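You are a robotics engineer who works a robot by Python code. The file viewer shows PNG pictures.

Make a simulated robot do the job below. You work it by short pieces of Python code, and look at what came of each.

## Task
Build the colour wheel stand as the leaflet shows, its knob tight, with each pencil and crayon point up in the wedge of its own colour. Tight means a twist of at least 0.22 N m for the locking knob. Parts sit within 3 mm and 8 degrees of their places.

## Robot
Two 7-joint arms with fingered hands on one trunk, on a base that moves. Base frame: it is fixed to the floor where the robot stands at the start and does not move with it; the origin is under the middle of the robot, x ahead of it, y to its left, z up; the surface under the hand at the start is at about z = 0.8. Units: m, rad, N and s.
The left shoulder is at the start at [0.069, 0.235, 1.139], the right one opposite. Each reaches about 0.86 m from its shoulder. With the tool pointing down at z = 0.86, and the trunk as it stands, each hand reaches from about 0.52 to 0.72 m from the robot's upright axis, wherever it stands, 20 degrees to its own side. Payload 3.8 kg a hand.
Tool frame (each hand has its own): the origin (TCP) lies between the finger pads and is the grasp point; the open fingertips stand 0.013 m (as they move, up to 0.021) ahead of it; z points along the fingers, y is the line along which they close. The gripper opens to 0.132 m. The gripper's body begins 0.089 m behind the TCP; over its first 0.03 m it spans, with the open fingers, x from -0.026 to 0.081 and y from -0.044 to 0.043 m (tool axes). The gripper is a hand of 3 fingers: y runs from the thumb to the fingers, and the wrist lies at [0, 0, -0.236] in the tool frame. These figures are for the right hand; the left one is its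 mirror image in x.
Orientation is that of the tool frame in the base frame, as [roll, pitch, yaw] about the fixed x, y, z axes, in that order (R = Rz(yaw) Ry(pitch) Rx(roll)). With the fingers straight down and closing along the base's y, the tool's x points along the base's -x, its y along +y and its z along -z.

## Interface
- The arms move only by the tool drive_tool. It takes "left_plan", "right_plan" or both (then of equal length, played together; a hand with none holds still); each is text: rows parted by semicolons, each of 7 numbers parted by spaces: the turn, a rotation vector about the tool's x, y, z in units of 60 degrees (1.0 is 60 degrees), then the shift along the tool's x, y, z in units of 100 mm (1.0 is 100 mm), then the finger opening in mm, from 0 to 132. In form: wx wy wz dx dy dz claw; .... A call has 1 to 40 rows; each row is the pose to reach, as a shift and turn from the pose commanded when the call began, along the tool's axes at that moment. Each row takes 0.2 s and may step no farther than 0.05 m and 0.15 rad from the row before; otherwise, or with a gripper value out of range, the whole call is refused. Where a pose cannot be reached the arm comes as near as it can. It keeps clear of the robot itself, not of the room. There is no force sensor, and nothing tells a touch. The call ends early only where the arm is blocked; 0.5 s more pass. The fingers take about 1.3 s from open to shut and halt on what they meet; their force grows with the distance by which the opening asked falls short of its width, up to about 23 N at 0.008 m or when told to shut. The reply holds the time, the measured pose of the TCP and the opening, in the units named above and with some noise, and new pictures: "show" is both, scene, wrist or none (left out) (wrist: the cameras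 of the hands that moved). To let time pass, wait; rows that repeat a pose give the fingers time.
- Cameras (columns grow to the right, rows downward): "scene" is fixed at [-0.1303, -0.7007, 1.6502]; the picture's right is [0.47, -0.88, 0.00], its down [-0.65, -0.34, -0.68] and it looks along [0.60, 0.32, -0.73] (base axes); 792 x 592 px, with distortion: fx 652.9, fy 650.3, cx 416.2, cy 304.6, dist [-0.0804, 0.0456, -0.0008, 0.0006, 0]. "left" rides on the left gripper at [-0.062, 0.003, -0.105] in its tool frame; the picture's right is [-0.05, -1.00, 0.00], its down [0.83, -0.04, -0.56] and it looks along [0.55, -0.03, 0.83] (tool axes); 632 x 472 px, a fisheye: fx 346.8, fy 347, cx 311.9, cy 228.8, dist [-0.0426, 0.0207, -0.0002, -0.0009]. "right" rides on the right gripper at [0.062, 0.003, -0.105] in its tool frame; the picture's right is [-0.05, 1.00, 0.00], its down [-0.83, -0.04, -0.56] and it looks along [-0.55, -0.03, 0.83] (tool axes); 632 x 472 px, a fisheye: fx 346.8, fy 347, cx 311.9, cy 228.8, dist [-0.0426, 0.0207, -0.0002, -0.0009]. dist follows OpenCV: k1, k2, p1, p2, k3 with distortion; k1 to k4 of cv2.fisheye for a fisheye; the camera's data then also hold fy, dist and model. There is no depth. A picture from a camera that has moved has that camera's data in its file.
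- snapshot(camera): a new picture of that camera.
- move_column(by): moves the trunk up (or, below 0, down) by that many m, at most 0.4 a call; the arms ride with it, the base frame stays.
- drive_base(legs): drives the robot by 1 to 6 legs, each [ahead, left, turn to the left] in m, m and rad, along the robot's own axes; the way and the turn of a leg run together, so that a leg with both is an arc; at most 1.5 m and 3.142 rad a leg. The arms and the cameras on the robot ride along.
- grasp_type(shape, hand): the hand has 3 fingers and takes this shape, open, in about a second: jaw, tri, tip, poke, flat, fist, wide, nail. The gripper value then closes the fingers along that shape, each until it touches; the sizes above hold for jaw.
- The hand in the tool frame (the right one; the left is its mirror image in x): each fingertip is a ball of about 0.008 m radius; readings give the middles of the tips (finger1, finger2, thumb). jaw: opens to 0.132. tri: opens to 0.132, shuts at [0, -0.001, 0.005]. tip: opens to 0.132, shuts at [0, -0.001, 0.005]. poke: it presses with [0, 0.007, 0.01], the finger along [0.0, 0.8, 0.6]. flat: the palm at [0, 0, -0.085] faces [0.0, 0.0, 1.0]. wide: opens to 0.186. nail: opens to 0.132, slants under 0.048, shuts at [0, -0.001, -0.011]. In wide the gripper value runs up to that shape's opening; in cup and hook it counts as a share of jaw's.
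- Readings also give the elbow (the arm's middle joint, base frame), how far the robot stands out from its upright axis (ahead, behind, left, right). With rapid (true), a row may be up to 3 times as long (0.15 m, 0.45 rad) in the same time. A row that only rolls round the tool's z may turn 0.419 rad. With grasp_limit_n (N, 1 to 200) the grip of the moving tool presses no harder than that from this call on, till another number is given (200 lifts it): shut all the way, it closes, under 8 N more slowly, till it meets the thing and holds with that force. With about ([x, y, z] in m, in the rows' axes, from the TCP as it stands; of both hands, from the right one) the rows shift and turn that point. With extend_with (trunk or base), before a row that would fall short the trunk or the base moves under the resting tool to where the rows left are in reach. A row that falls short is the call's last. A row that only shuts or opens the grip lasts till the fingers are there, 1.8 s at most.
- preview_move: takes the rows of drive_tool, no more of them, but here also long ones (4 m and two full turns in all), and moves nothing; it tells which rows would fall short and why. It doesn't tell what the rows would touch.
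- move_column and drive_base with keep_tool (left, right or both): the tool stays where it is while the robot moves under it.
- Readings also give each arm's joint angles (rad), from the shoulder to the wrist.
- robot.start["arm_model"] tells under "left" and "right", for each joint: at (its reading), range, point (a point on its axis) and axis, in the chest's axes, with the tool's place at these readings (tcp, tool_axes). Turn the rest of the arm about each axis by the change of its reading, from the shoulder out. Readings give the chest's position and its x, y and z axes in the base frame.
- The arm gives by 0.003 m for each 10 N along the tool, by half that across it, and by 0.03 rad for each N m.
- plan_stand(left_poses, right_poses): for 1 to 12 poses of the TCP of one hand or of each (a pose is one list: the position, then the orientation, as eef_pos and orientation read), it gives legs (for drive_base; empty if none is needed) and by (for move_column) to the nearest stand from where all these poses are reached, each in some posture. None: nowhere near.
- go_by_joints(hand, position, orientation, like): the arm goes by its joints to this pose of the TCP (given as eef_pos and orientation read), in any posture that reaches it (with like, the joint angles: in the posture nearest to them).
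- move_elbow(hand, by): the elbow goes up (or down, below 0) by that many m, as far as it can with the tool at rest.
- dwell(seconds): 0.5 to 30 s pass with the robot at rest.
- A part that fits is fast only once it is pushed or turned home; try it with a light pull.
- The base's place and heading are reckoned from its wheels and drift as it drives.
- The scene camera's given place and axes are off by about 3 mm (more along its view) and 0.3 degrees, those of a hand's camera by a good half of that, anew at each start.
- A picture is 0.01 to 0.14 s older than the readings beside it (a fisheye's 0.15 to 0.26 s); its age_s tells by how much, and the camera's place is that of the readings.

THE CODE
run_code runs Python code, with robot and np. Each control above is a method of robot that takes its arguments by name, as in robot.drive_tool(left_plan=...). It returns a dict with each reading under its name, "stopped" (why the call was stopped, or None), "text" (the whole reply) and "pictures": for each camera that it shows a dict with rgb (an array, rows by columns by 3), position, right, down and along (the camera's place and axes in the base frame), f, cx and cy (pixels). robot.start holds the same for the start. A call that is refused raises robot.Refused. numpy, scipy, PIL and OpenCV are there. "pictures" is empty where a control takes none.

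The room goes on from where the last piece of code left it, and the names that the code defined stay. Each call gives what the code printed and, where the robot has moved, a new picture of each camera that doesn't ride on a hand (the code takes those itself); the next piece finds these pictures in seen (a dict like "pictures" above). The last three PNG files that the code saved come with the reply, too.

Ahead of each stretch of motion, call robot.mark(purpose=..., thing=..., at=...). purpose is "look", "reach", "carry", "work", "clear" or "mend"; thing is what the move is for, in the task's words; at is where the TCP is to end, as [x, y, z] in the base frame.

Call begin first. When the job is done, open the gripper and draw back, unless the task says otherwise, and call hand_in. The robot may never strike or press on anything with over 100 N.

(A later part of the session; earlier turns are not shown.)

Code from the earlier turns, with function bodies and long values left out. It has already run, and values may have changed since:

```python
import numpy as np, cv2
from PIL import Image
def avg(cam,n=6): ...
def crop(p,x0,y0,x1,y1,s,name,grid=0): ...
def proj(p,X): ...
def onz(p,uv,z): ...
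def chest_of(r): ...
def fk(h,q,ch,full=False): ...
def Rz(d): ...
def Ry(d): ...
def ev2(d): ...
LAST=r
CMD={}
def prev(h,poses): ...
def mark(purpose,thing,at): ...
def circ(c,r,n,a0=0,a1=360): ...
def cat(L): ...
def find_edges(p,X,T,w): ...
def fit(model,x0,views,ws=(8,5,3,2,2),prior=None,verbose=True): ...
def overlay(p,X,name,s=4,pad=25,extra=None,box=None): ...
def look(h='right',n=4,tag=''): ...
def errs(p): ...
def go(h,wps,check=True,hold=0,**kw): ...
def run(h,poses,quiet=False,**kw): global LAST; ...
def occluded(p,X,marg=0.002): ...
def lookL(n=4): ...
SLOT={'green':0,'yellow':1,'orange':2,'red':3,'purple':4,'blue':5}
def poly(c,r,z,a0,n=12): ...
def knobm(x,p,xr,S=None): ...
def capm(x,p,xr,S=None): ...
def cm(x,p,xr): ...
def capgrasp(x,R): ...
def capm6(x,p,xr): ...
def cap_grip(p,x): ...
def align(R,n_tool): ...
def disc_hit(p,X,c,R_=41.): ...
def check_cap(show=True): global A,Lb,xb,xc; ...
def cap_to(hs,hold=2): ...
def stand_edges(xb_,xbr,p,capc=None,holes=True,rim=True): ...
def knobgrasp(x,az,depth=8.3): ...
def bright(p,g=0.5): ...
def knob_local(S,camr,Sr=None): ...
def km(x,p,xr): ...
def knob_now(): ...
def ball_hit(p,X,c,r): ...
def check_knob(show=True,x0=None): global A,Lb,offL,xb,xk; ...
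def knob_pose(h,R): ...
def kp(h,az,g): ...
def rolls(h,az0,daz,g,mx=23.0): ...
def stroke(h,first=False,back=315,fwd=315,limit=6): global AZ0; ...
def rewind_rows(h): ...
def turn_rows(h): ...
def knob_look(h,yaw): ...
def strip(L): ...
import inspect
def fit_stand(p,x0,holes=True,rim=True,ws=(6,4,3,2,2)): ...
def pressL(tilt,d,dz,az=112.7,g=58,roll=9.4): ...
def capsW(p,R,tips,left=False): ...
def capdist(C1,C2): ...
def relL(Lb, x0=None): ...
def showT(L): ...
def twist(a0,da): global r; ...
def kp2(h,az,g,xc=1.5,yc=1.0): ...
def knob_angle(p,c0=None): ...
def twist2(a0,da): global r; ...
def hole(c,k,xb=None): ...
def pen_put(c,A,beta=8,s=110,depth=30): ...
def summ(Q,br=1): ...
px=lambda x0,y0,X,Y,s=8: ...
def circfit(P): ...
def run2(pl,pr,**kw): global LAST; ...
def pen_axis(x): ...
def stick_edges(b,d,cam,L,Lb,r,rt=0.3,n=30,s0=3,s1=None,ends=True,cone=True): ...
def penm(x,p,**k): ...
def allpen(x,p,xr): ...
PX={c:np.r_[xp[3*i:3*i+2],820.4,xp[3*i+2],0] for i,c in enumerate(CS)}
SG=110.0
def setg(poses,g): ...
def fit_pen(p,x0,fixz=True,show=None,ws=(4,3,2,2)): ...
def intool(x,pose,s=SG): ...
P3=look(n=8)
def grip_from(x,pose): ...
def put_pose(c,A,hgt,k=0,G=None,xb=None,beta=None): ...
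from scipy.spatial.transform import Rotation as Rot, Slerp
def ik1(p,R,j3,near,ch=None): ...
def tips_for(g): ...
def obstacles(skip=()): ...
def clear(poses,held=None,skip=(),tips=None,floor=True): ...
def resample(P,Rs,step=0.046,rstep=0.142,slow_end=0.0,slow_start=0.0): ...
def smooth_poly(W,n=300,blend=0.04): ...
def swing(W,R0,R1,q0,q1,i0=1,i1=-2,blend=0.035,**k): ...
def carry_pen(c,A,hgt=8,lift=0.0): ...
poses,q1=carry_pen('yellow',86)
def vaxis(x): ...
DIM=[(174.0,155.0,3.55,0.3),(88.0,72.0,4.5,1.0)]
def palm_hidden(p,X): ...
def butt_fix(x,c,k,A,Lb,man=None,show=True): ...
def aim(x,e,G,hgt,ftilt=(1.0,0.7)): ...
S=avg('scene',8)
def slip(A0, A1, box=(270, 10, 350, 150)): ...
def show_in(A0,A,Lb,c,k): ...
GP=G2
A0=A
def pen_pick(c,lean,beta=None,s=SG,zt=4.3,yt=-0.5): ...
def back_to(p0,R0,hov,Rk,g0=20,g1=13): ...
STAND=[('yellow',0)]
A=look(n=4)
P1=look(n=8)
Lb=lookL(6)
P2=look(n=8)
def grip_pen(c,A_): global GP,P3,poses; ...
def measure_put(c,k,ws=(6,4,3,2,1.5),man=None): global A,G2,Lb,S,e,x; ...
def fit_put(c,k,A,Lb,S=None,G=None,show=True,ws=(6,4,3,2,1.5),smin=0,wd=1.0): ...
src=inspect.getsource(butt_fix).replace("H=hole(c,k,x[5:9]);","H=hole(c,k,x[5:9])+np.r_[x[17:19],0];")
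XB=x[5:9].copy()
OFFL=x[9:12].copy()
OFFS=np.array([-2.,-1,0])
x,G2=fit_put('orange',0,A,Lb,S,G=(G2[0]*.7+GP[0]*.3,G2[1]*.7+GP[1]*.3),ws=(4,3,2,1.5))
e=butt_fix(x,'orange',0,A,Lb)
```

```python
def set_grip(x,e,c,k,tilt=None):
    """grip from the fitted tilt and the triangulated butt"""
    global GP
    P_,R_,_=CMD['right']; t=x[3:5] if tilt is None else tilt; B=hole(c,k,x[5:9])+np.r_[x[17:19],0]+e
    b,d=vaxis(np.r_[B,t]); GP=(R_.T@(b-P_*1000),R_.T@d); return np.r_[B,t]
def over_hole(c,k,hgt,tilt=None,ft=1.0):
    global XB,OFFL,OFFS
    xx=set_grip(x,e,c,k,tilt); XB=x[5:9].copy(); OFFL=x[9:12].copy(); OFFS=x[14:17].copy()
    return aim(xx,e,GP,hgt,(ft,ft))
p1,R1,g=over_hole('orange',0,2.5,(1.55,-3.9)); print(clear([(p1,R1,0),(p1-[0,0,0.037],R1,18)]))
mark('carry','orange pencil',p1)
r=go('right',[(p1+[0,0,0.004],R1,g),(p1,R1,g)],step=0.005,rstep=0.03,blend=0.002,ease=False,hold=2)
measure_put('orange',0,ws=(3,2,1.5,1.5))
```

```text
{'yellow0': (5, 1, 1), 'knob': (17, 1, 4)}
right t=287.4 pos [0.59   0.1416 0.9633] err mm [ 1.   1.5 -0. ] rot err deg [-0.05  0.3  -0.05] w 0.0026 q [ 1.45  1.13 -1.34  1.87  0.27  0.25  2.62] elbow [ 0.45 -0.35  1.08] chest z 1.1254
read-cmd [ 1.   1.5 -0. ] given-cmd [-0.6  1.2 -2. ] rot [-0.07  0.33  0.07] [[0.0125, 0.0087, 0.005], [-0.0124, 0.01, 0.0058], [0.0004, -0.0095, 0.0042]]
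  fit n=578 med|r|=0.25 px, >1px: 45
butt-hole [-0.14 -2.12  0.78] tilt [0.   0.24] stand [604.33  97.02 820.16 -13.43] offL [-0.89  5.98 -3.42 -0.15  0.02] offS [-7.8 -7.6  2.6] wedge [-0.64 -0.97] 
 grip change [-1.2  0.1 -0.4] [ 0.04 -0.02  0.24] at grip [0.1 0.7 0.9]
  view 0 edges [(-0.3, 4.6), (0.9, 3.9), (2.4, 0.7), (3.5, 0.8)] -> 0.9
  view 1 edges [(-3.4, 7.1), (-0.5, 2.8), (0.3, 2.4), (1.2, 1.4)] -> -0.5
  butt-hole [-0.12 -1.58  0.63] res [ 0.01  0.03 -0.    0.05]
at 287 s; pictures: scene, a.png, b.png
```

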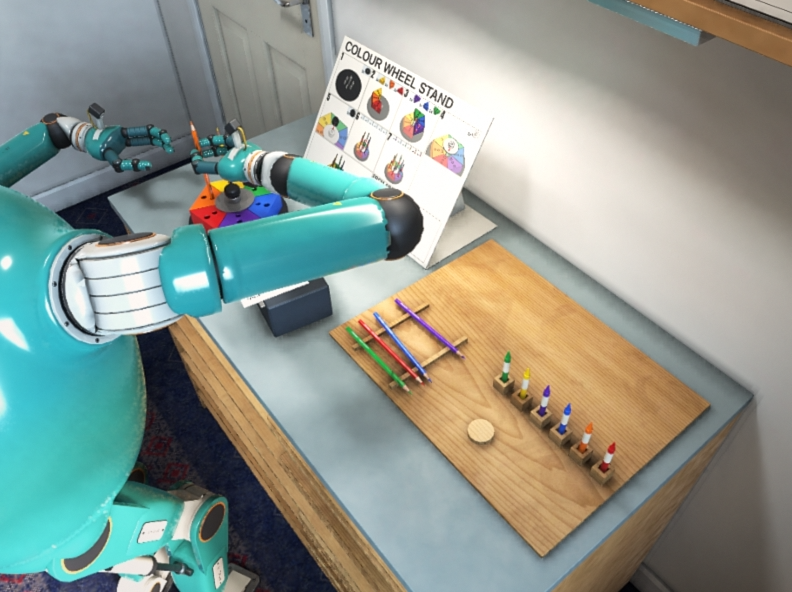

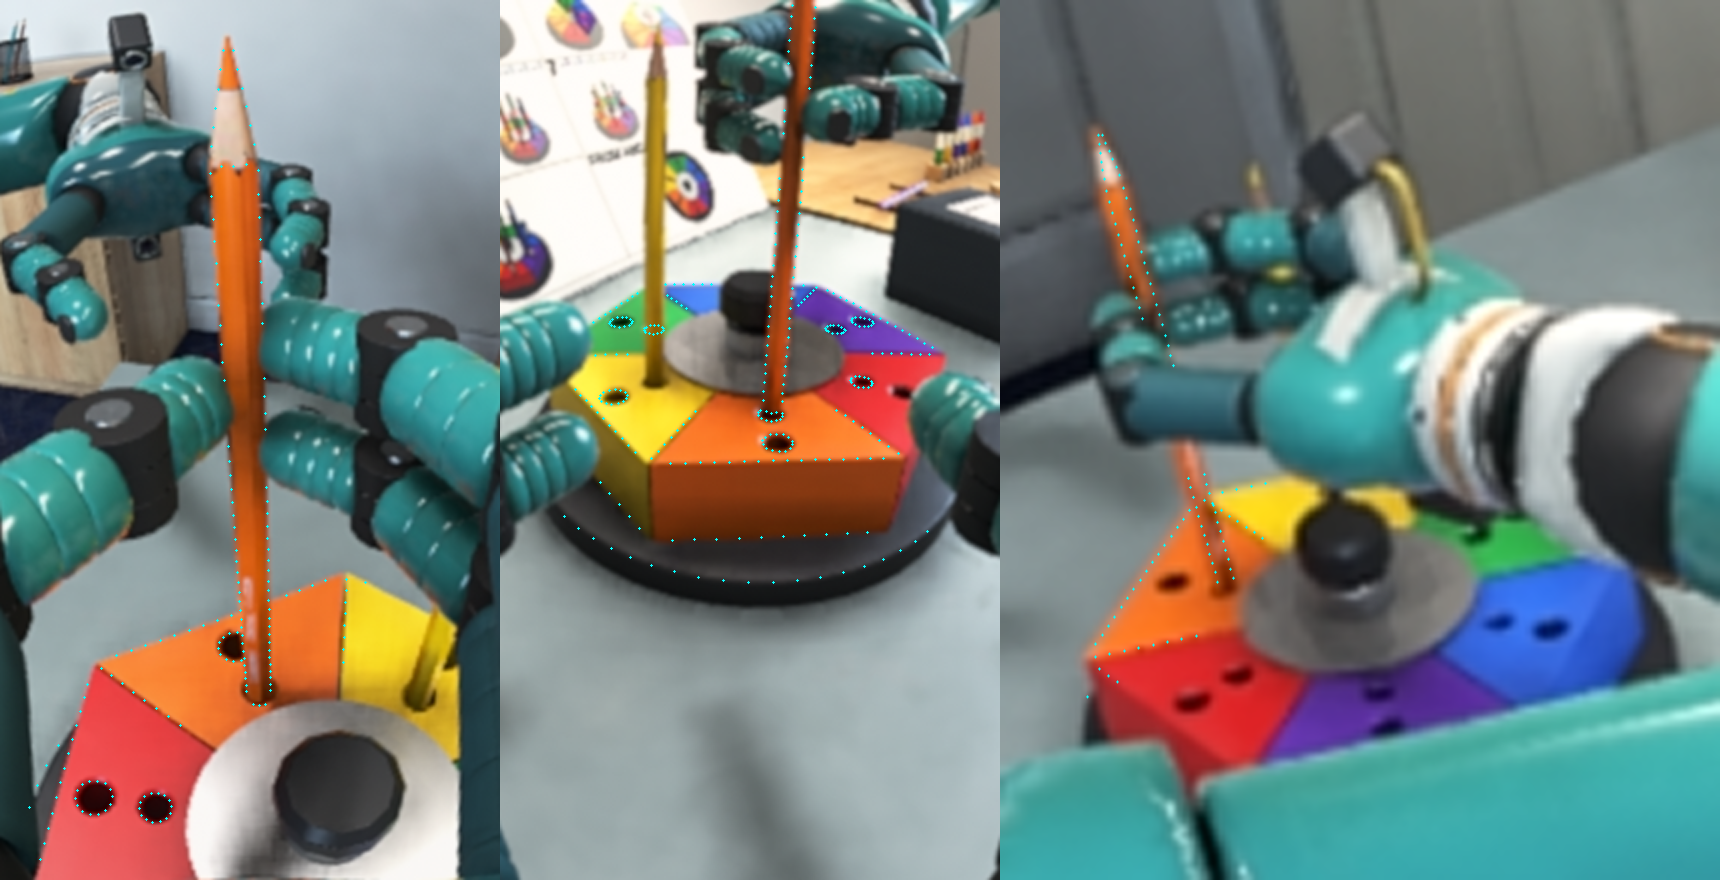

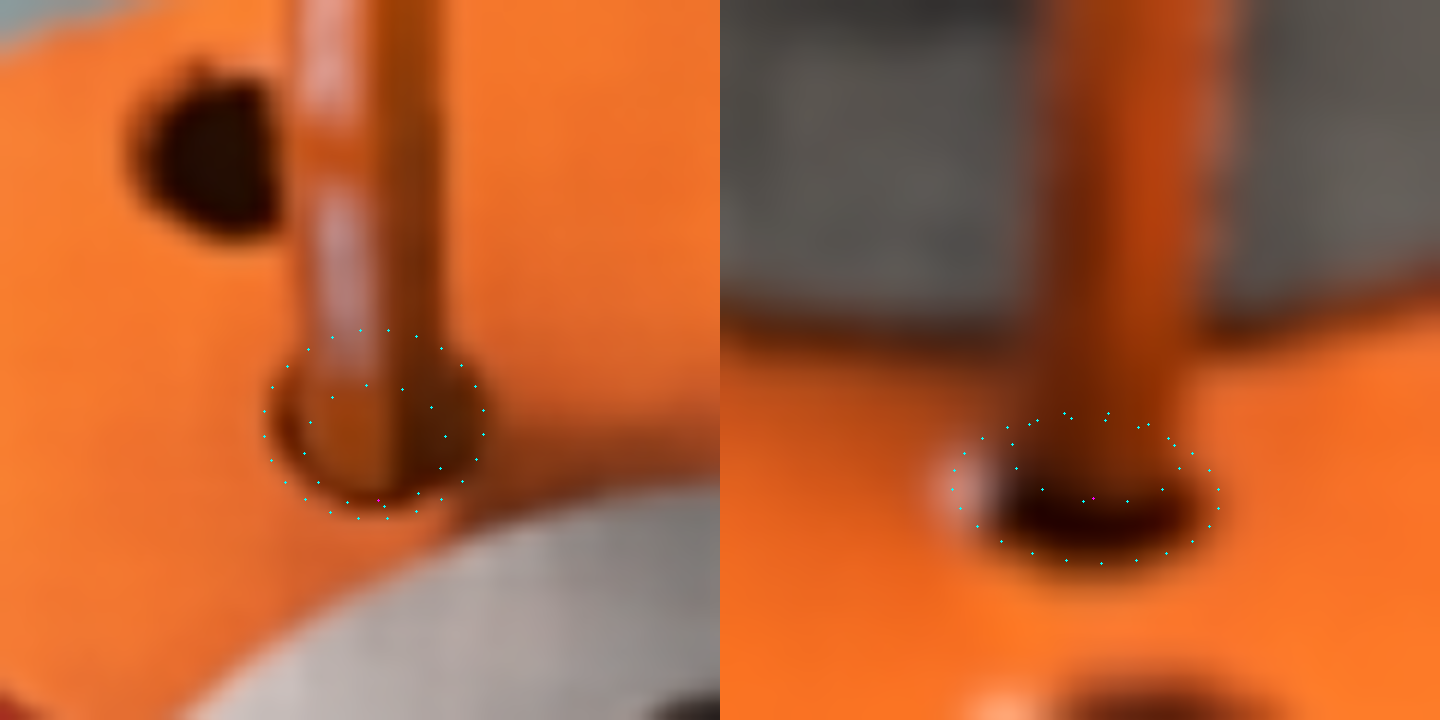

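```python
def enter(c,k,depth=10,ft=0):
    global A,Lb,A0,r
    p1,R1,g=over_hole(c,k,0,ft=ft); A0=A; h0=max(e[2],0.6)
    zs=[z for z in (h0,h0*0.5) if z>2.5][1:]+[min(h0,1.5),min(h0,1.5)-1.5,-2.5,-0.6*depth,-0.9*depth,-depth,-depth]
    mark('carry',c+(' pencil',' crayon')[k],p1-[0,0,depth/1000])
    r=run('right',[(p1+[0,0,z/1000],R1,g) for z in zs]); print(r['right_fingertips'])
    A=look(n=4); Lb=lookL(4)
    Image.fromarray(np.hstack([cv2.resize(z['rgb'][0:440,210:410],None,fx=2.2,fy=2.2,interpolation=2) for z in (A0,A,Lb)])).save('c.png')
enter('orange',0)
```

```text
right t=288.9 pos [0.5904 0.1427 0.9522] err mm [ 1.3  1.  -0.5] rot err deg [0.01 0.28 0.07] w 0.0015 q [ 1.43  1.11 -1.34  1.86  0.26  0.26  2.6 ] elbow [ 0.45 -0.35  1.08] chest z 1.1254
[[0.0114, 0.0074, 0.0048], [-0.0118, 0.0083, 0.0048], [-0.0006, -0.0077, 0.0029]]
at 289 s; pictures: scene, c.png
```

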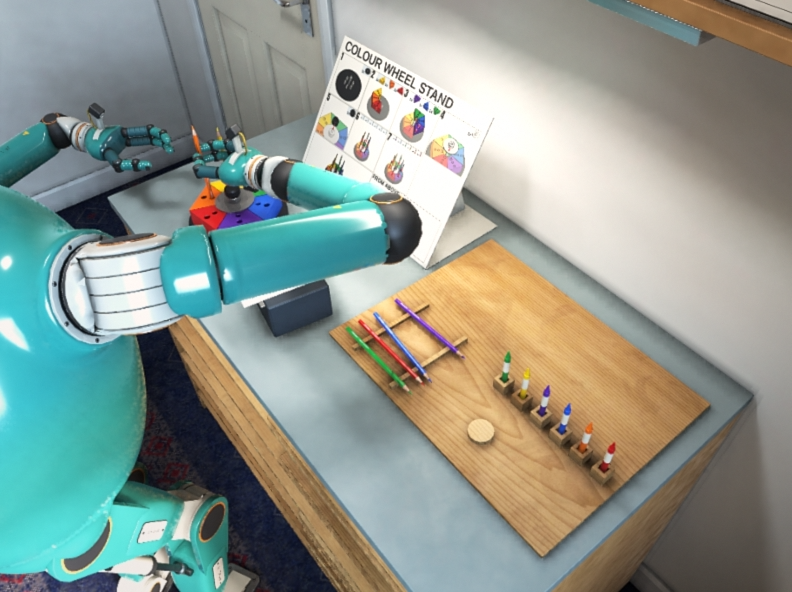

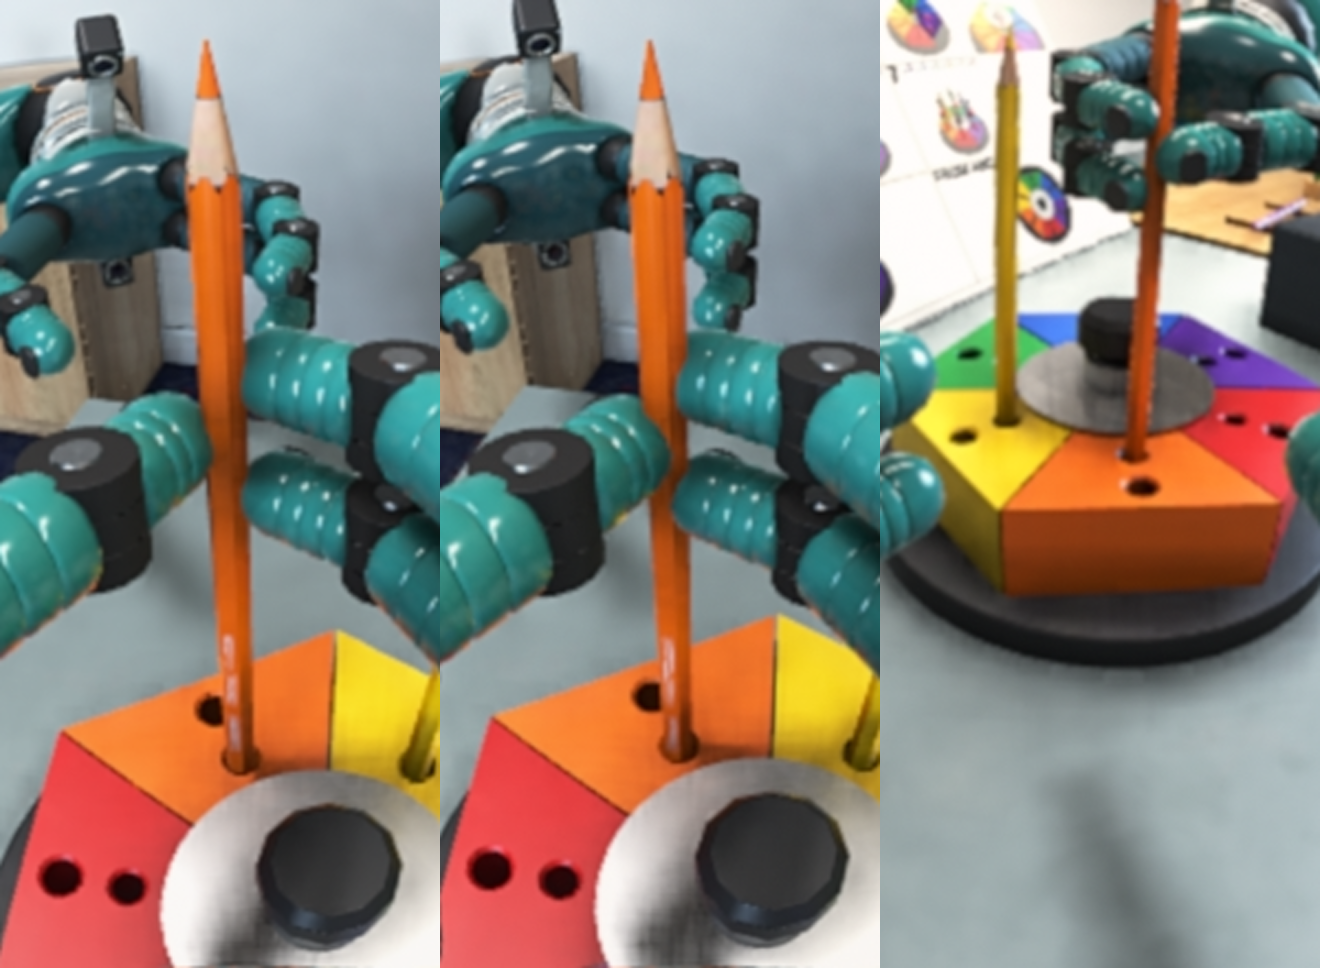

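```python
BETA=2.0
def finish(c,k,rest,nxt,hov,Rk,g0=17,g1=11):
    global r
    p0,R0,g=CMD['right']; down=[(p0-[0,0,f*rest/1000],R0,g) for f in (0.13,0.4,0.67,0.89,1)]; pe=down[-1][0]
    STAND.append((c,k)); bk=back_to(pe,R0,hov,Rk,g0,g1); rel=[(pe,R0,g0)]
    cl=clear(bk,skip=[(c,k)]); print(cl,clear(bk[4:]))
    if not prev('right',down+rel+bk) or min(v[0] for v in cl.values())<1: STAND.pop(); raise Exception('check')
    mark('carry',c+' pencil',pe); r=run('right',down+rel,quiet=True)
    mark('reach',nxt,hov); r=run('right',bk+[bk[-1]]*2)
def look_pens(cs,ws=(4,3,2,2)):
    global P1,Lb
    P1=look(n=8); print(errs(P1))
    for c in cs:
        x=fit_pen(P1,PX[c],ws=ws); print(c,(x-PX[c]).round(2),intool(x,CMD['right'])); PX[c]=x
    Lb=lookL(6)
    Image.fromarray(np.hstack([overlay(P1,np.vstack([penm(PX[c],P1)[0] for c in cs]),None,3,box=(150,0,480,360)),cv2.resize(Lb['rgb'][0:360,190:440],None,fx=3,fy=3,interpolation=2)])).save('a.png')
# where the nudged pencils lie now
for c,uv in (('blue',((594,1062),(808,45))),('purple',((355,1078),(96,95)))):
    b,t=onz(P2,[px(160,0,*q,3) for q in uv],0.8204)*1000; d=t-b; PX[c]=fit_pen(P2,np.r_[t[:2]-174*d[:2]/np.linalg.norm(d),820.4,np.degrees(np.arctan2(d[1],d[0])),0]); print(c,PX[c])
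for c in ('green','red'): PX[c][:2]+=[0.2,1.5]
pk,Rk=pen_pick('green',8,zt=4.8,yt=-1.0); hov=pk+[0,0,0.035]
finish('orange',0,24.5,'green pencil',hov,Rk)
look_pens(['green','red','blue'])
```

```text
fit n=49 med|r|=0.17 px, >1px: 7
blue [ 496.696  -284.0887  820.3687 -118.6239    0.0002]
  fit n=61 med|r|=0.23 px, >1px: 5
purple [ 541.599  -299.6571  820.3188 -110.5092   -0.001 ]
{'yellow0': (11, 0, 1), 'knob': (17, 0, 4), 'board': (33, 28, 0)} {'board': (33, 24, 0)}
35 rows: every row is in reach
right t=297.4 pos [ 0.4022 -0.3591  0.8589] err mm [ 0.4  1.  -1.1] rot err deg [ 0.33  0.12 -0.09] w 0.0114 q [ 0.83  2.36 -1.17  2.44 -1.57  0.6   1.08] elbow [ 0.19 -0.43  1.32] chest z 1.1256
read-cmd [ 0.4  1.  -1.1] given-cmd [ 0.   1.3 -1.5] rot [0.23 0.04 0.01]
  fit n=68 med|r|=0.72 px, >1px: 27
green [ 0.37 -0.18  0.03 -0.12 -0.  ] at x=0: s=108.8 y=3.68 z=39.48  yaw 0.12 pitch 2.01
  fit n=61 med|r|=0.25 px, >1px: 16
red [ 0.55 -0.74  0.06  0.02 -0.  ] at x=0: s=108.9 y=-22.04 z=43.06  yaw 0.04 pitch 2.00
  fit n=51 med|r|=0.16 px, >1px: 7
blue [ 1.13  0.31  0.07 -0.3  -0.  ] at x=0: s=106.8 y=-41.58 z=45.83  yaw 5.81 pitch 2.80
at 297 s; pictures: scene, a.png
```

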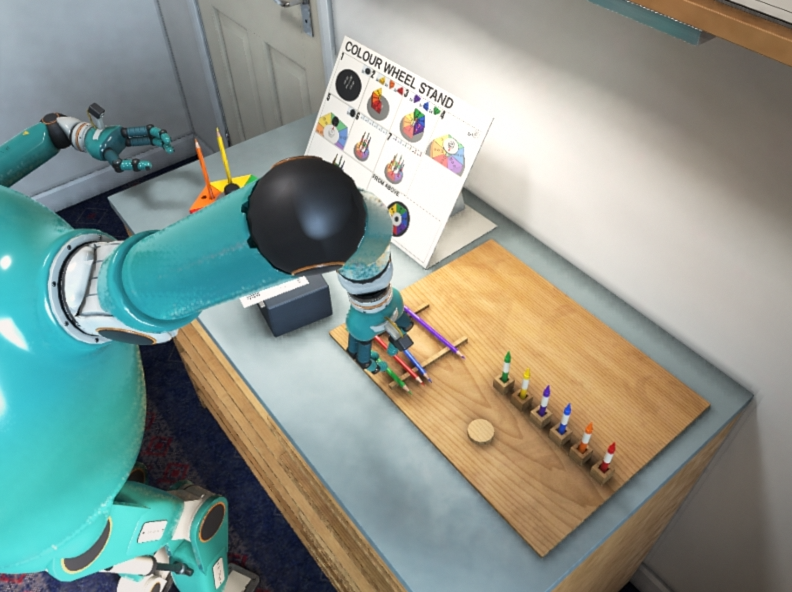

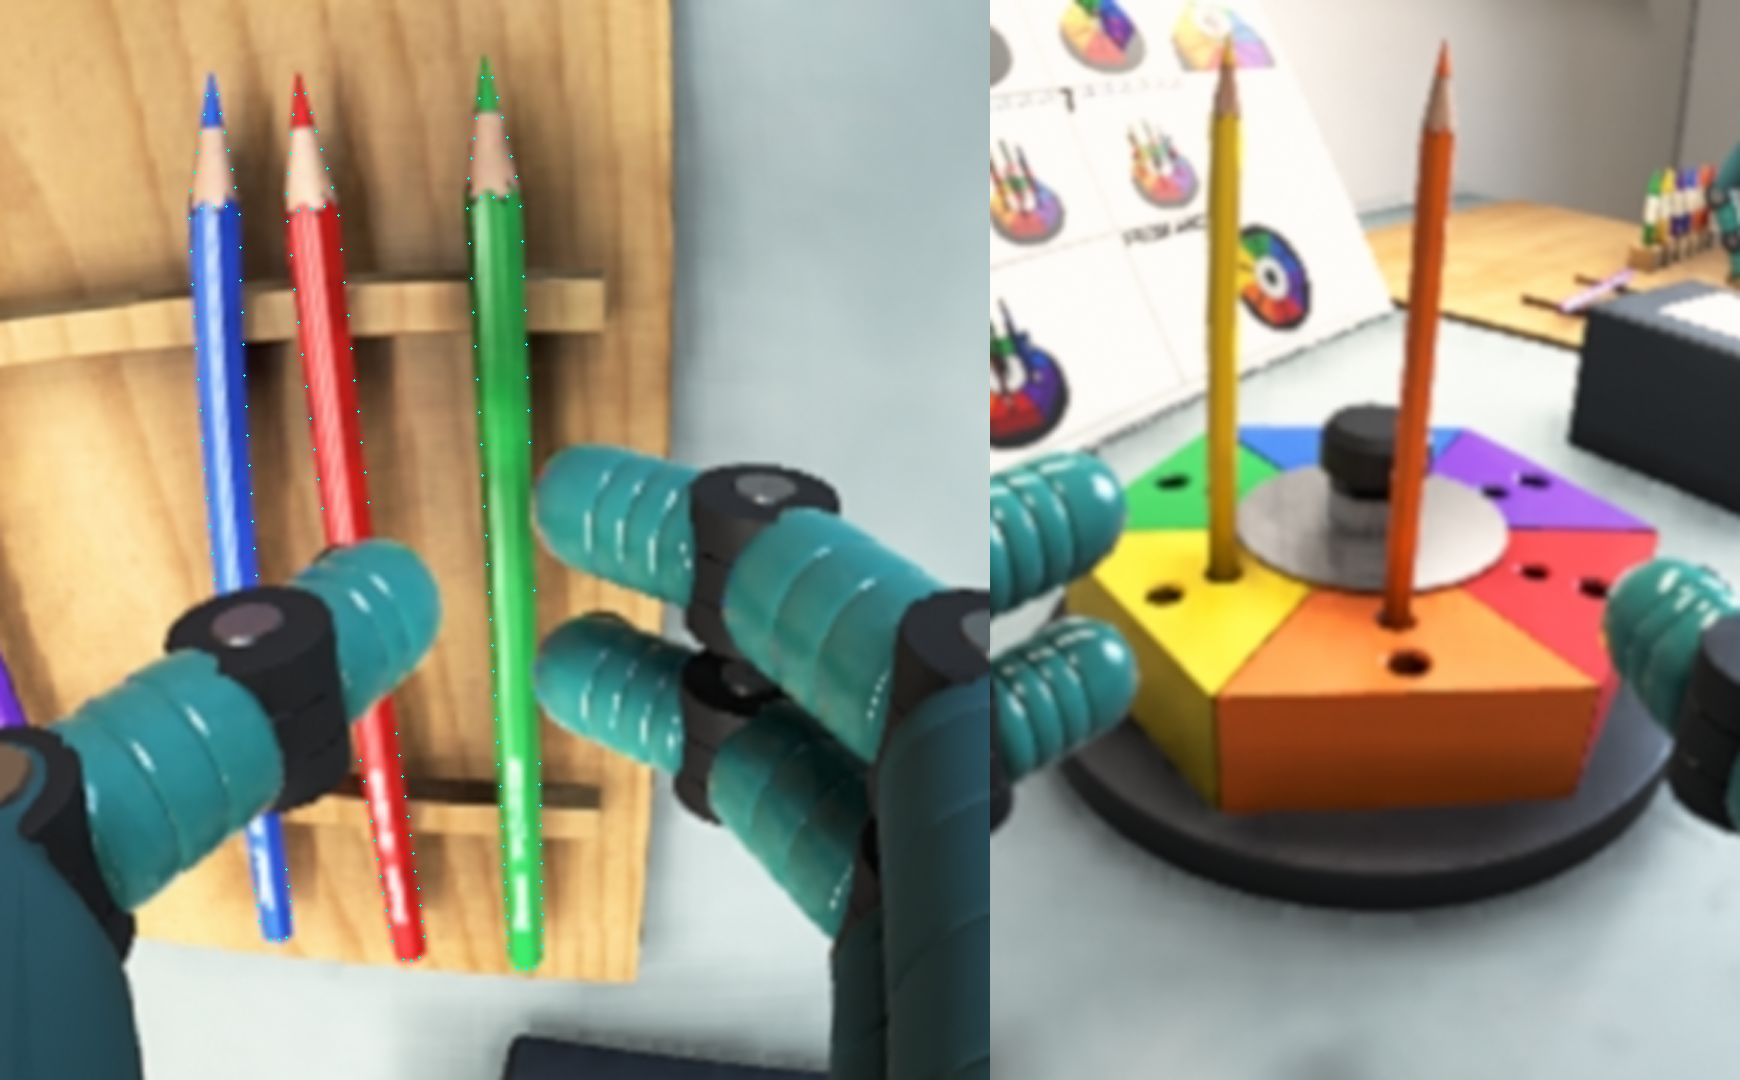

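```python
def descend(c,lean,yt=0.0,zt=5.0,s=SG):
    global P2,r
    pk,Rk=pen_pick(c,lean,yt=yt,zt=zt,s=s); g=CMD['right'][2]; mark('reach',c+' pencil',pk)
    r=run('right',[(pk+[0,0,z/1000],Rk,g) for z in (30,22,14,8,4,1.5,0,0)])
    P2=look(n=6); x=fit_pen(P2,PX[c]); print(x-PX[c],intool(x,CMD['right'])); PX[c]=x
    return x
x=descend('green',8)
b,d=grip_from(x,CMD['right']); yy=(b-d*(b@d))[1]
if abs(yy)<3: grip_pen('green',84)
```

```text
right t=299.0 pos [ 0.4026 -0.3611  0.8243] err mm [-0.2 -0.5 -1.1] rot err deg [0.33 0.12 0.03] w 0.0114 q [ 0.78  2.26 -1.2   2.42 -1.76  0.57  1.22] elbow [ 0.21 -0.45  1.29] chest z 1.1256
  fit n=73 med|r|=0.39 px, >1px: 19
[ 0.3948  0.5495 -0.0517 -0.1304 -0.0044] at x=0: s=110.7 y=0.11 z=5.05  yaw 0.13 pitch 2.01
right t=299.9 pos [ 0.4026 -0.3612  0.8245] err mm [-0.2 -0.6 -0.9] rot err deg [0.33 0.12 0.03] w 0.0046 q [ 0.78  2.26 -1.2   2.42 -1.76  0.57  1.22] elbow [ 0.21 -0.45  1.29] chest z 1.1256
[[0.0119, 0.0089, 0.0054], [-0.0113, 0.0092, 0.0048], [-0.0003, -0.0112, 0.0036]]
  fit n=54 med|r|=0.97 px, >1px: 26
at x=0: s=110.4 y=0.34 z=5.07  yaw 1.03 pitch 2.14
31 [ 1.41  1.42 -1.3   1.71  0.3   0.75  2.68] {'yellow0': (33, 25, 6), 'knob': (28, 27, 13), 'stand': (9, 27, 13)}
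at the bottom {'yellow0': (34, 0, 6), 'knob': (36, 0, 7)} {'yellow0': (33, 0, 6), 'knob': (33, 0, 6)}
31 rows: every row is in reach
at 300 s; pictures: scene, a.png
```

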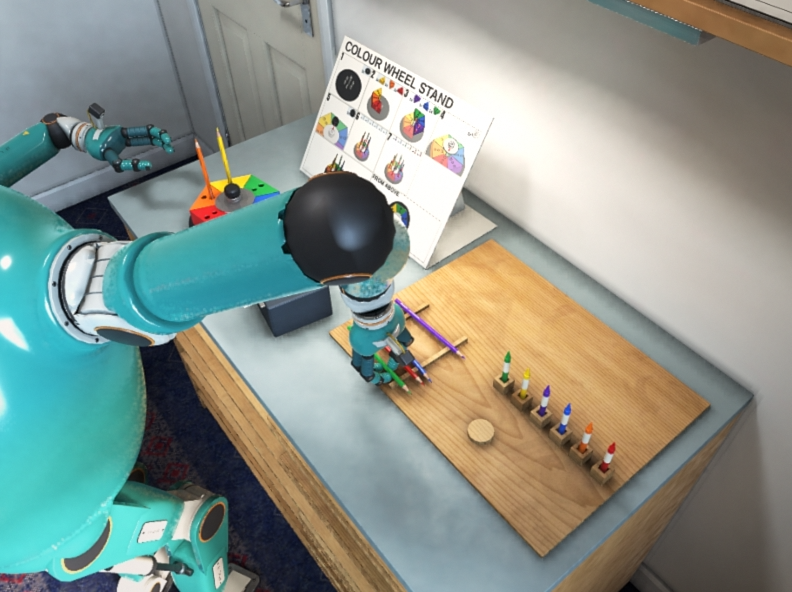

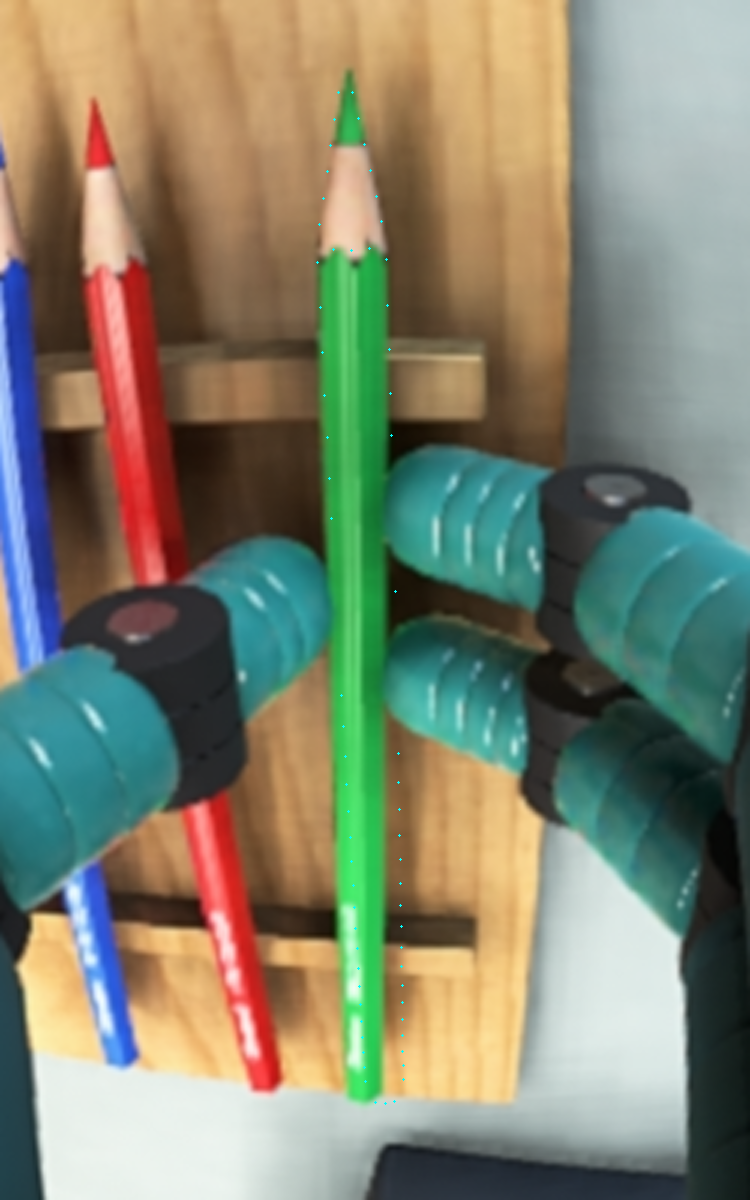

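```python
def refit_pen(p,x0):
    best=None
    for da in (-3,-2,-1,0,1,2,3):
        b,d=pen_axis(x0); m=b+d*SG; a=x0[3]+da; xi=np.r_[m[:2]-SG*ev2(a),x0[2],a,0]
        xi=fit(lambda x,p,xr:penm(x,p),xi,[p],ws=(3,2),prior=lambda x:np.r_[(x[2]-x0[2])*3,x[4]*10],verbose=False)
        X,T=penm(xi,p); ed,n,ok=find_edges(p,X,T,2); res=abs(((proj(p,X)-ed)*n).sum(1))[ok]; sc=(res<0.6).sum()
        if best is None or sc>best[0]: best=(sc,xi)
    return best[1]
def plan_carry(c,A_):
    global GP,poses
    x=refit_pen(P3,PX[c]); print(intool(x,CMD['right'])); b,d=grip_from(x,CMD['right']); GP=(b+d*1.5,d)
    overlay(P3,penm(x,P3)[0],'c.png',2,box=(190,0,440,400))
    poses,q1=carry_pen(c,A_,hgt=7,lift=1); print(len(poses),q1.round(2),clear(poses[3:],held=GP+(0.172,)))
    pe,Re=put_pose(c,A_,-35); print('at the bottom',clear([(pe,Re,18)]))
    return prev('right',poses)
def do_carry(c):
    global r
    mark('carry',c+' pencil',poses[-1][0]); r=run('right',poses+[poses[-1]]*2); measure_put(c,0)
XB=np.r_[604.5,96.8,819.7,-13.45]
if plan_carry('green',82): do_carry('green')
```

```text
at x=0: s=111.2 y=-0.80 z=5.29  yaw 2.59 pitch 2.36
31 [ 1.41  1.45 -1.3   1.76  0.34  0.69  2.62] {'yellow0': (34, 27, 6), 'knob': (28, 27, 13), 'stand': (8, 27, 13)}
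at the bottom {'yellow0': (32, 0, 6), 'knob': (33, 0, 7)}
31 rows: every row is in reach
right t=306.7 pos [0.6517 0.08   0.9734] err mm [-0.1 -0.1  0.4] rot err deg [ 0.26  0.   -0.22] w 0.005 q [ 1.29  1.14 -1.15  1.65  0.15  0.52  2.67] elbow [ 0.43 -0.37  1.06] chest z 1.1253
read-cmd [-0.1 -0.1  0.4] given-cmd [-0.9 -0.4 -0.5] rot [ 0.21  0.01 -0.14] [[0.0119, 0.0089, 0.0054], [-0.0113, 0.0092, 0.0048], [-0.0003, -0.0112, 0.0036]]
  fit n=611 med|r|=0.29 px, >1px: 89
butt-hole [1.28 1.58 9.18] tilt [-0.95 -1.6 ] stand [605.05  95.8  818.9  -13.23] offL [-1.63  7.32 -2.06 -0.21  0.1 ] offS [-10.6  -8.4   5.9] wedge [-0.5   0.22] 
 grip change [1.4 1.3 1.1] [-0.07 -0.71 -1.71] at grip [ 0.3 -0.9  3.2]
  view 0 edges [(-3.1, 0.8), (-0.5, 3.1), (0.6, 2.9), (1.8, 0.7), (6.9, 0.6)] -> 0.6
  view 1 edges [(-0.7, 0.1), (0.6, 0.1), (1.2, 0.1), (1.5, 0.1), (5.1, 0.3), (5.5, 0.2), (6.0, 0.2)] -> 5.1
  butt-hole [ 1.23 -0.55 13.37] res [-0.1  -0.26  0.06 -0.39]
at 307 s; pictures: scene, c.png, a.png, b.png
```

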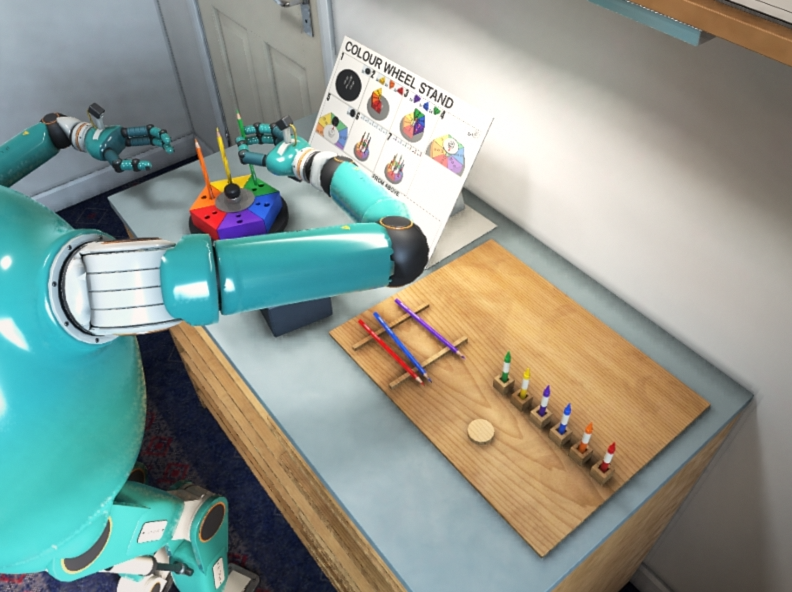

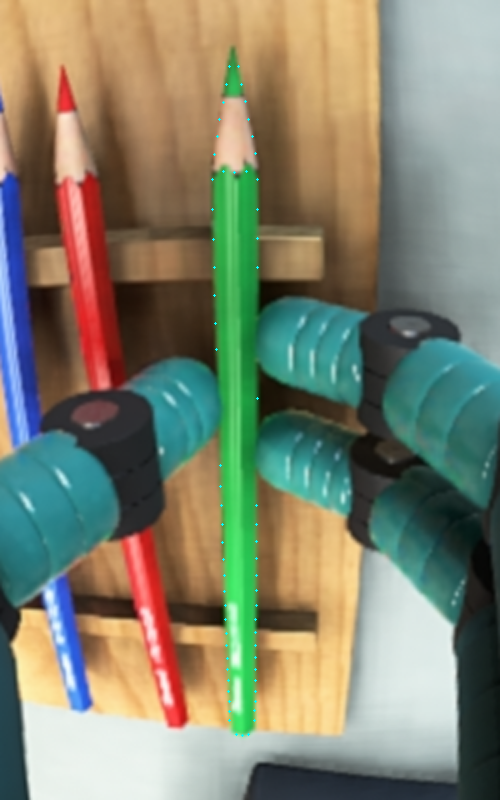

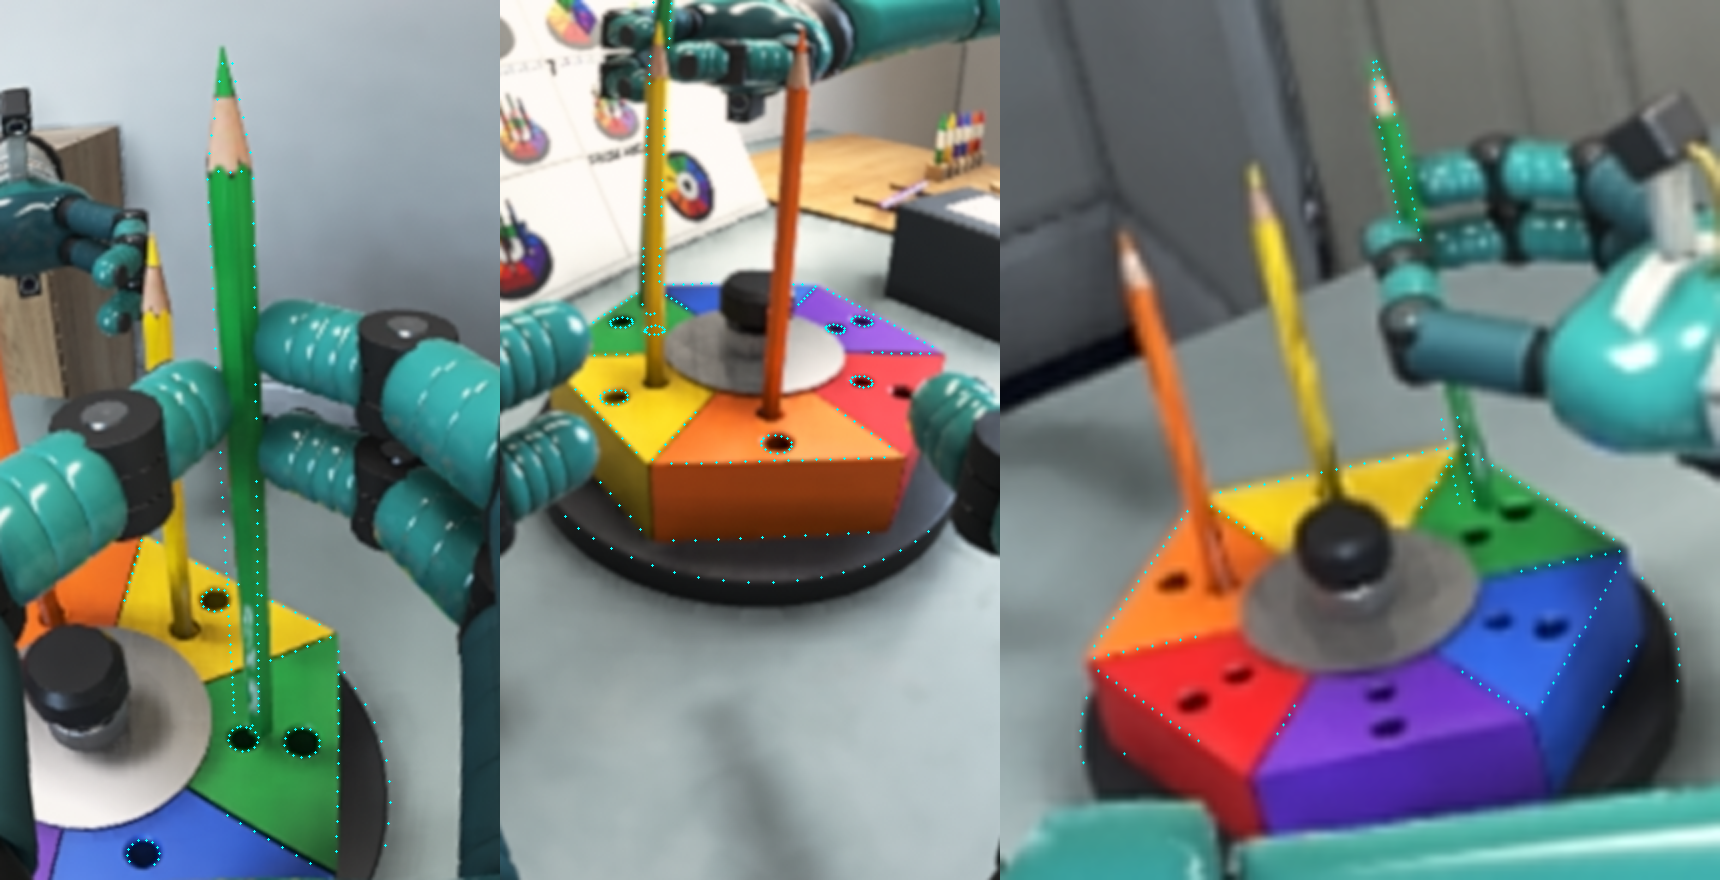

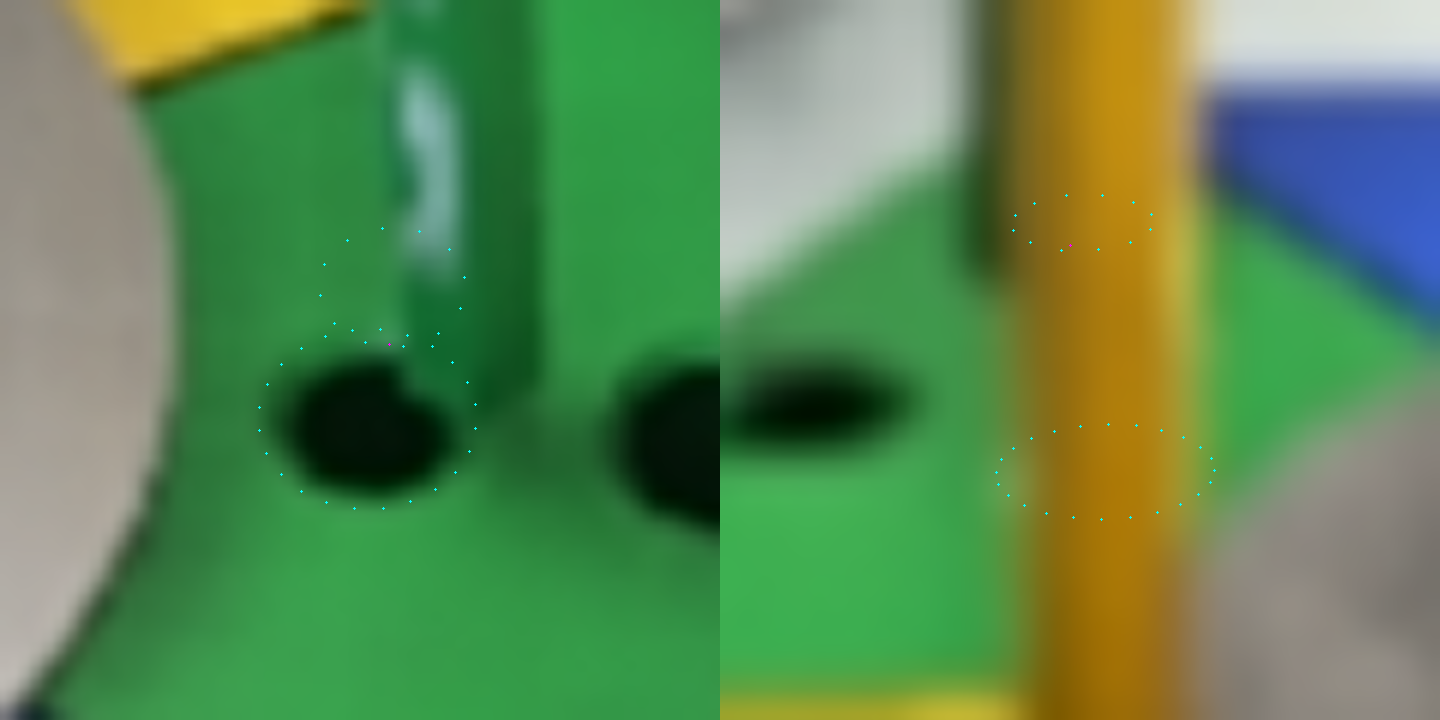

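```python
def regrip_guess(A,k=0):
    """best match of the held stick in the hand picture over a few starts"""
    P_,R_=A['tool']; best=None; L,Lbd,rr,rt=DIM[k]; m=GP[0]-GP[1]*(GP[0]@GP[1]); s=-(GP[0]@GP[1])
    A=dict(A); A['caps']=[(a,b,r_-0.002) for a,b,r_ in A['caps']]
    def ax(z):
        d=Rz(z[0])@Ry(z[1])@GP[1]; return m+[0,z[2],z[3]]-d*(s+z[4]),d
    def mod(z,p,zr):
        b,d=ax(z); return stick_edges(P_*1000+R_@b,R_@d,p['position'],L,Lbd,rr,rt,n=50)
    for da in (-4,-3,-2,-1,0,1,2,3,4):
        z=fit(mod,[da,0,0,0,0],[A],ws=(4,3,2),prior=lambda z:np.r_[z[1]*0.3,z[3]*0.3,z[4]*0.2],verbose=False)
        X,T=mod(z,A,z); ed,n,ok=find_edges(A,X,T,2); sc=(abs(((proj(A,X)-ed)*n).sum(1))[ok]<0.6).sum()
        if best is None or sc>best[0]: best=(sc,z)
    print('in hand',best[0],best[1].round(2)); return ax(best[1])
G1=regrip_guess(A); OFFS=np.array([-5.,-3,1])
x,G2=fit_put('green',0,A,Lb,S,G=G1,ws=(3,2,1.5,1.5)); e=butt_fix(x,'green',0,A,Lb)
crop(S,235,160,285,200,20,'c.png',grid=5)
```

```text
in hand 95 [-2.38 -0.81  0.95 -1.03 -1.49]
  fit n=646 med|r|=0.27 px, >1px: 61
butt-hole [ 4.8  -3.06  9.73] tilt [-2.38 -0.05] stand [605.07  95.86 818.84 -13.22] offL [-1.75  7.24 -2.02 -0.19  0.02] offS [-9.9 -7.8  5.2] wedge [-0.41  0.23] 
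 grip change [ 0.2  0.  -0.3] [-0.05  0.04 -1.2 ] at grip [0.1 0.2 1.7]
  view 0 edges [(-2.6, 0.5), (-1.4, 0.5), (-0.4, 0.3), (0.7, 0.2), (1.0, 0.3), (2.1, 0.3), (3.3, 0.3), (4.3, 0.2), (4.7, 0.2), (5.8, 0.2), (6.9, 0.3)] -> 2.1
  view 1 edges [(-3.3, 0.2), (-2.3, 0.4), (-1.3, 0.8), (-0.3, 0.9), (3.6, 0.3), (6.1, 0.2)] -> -0.3
  butt-hole [ 4.77 -1.98  9.94] res [ 0.05  0.14 -0.03  0.2 ]
at 307 s; pictures: a.png, b.png, c.png
```

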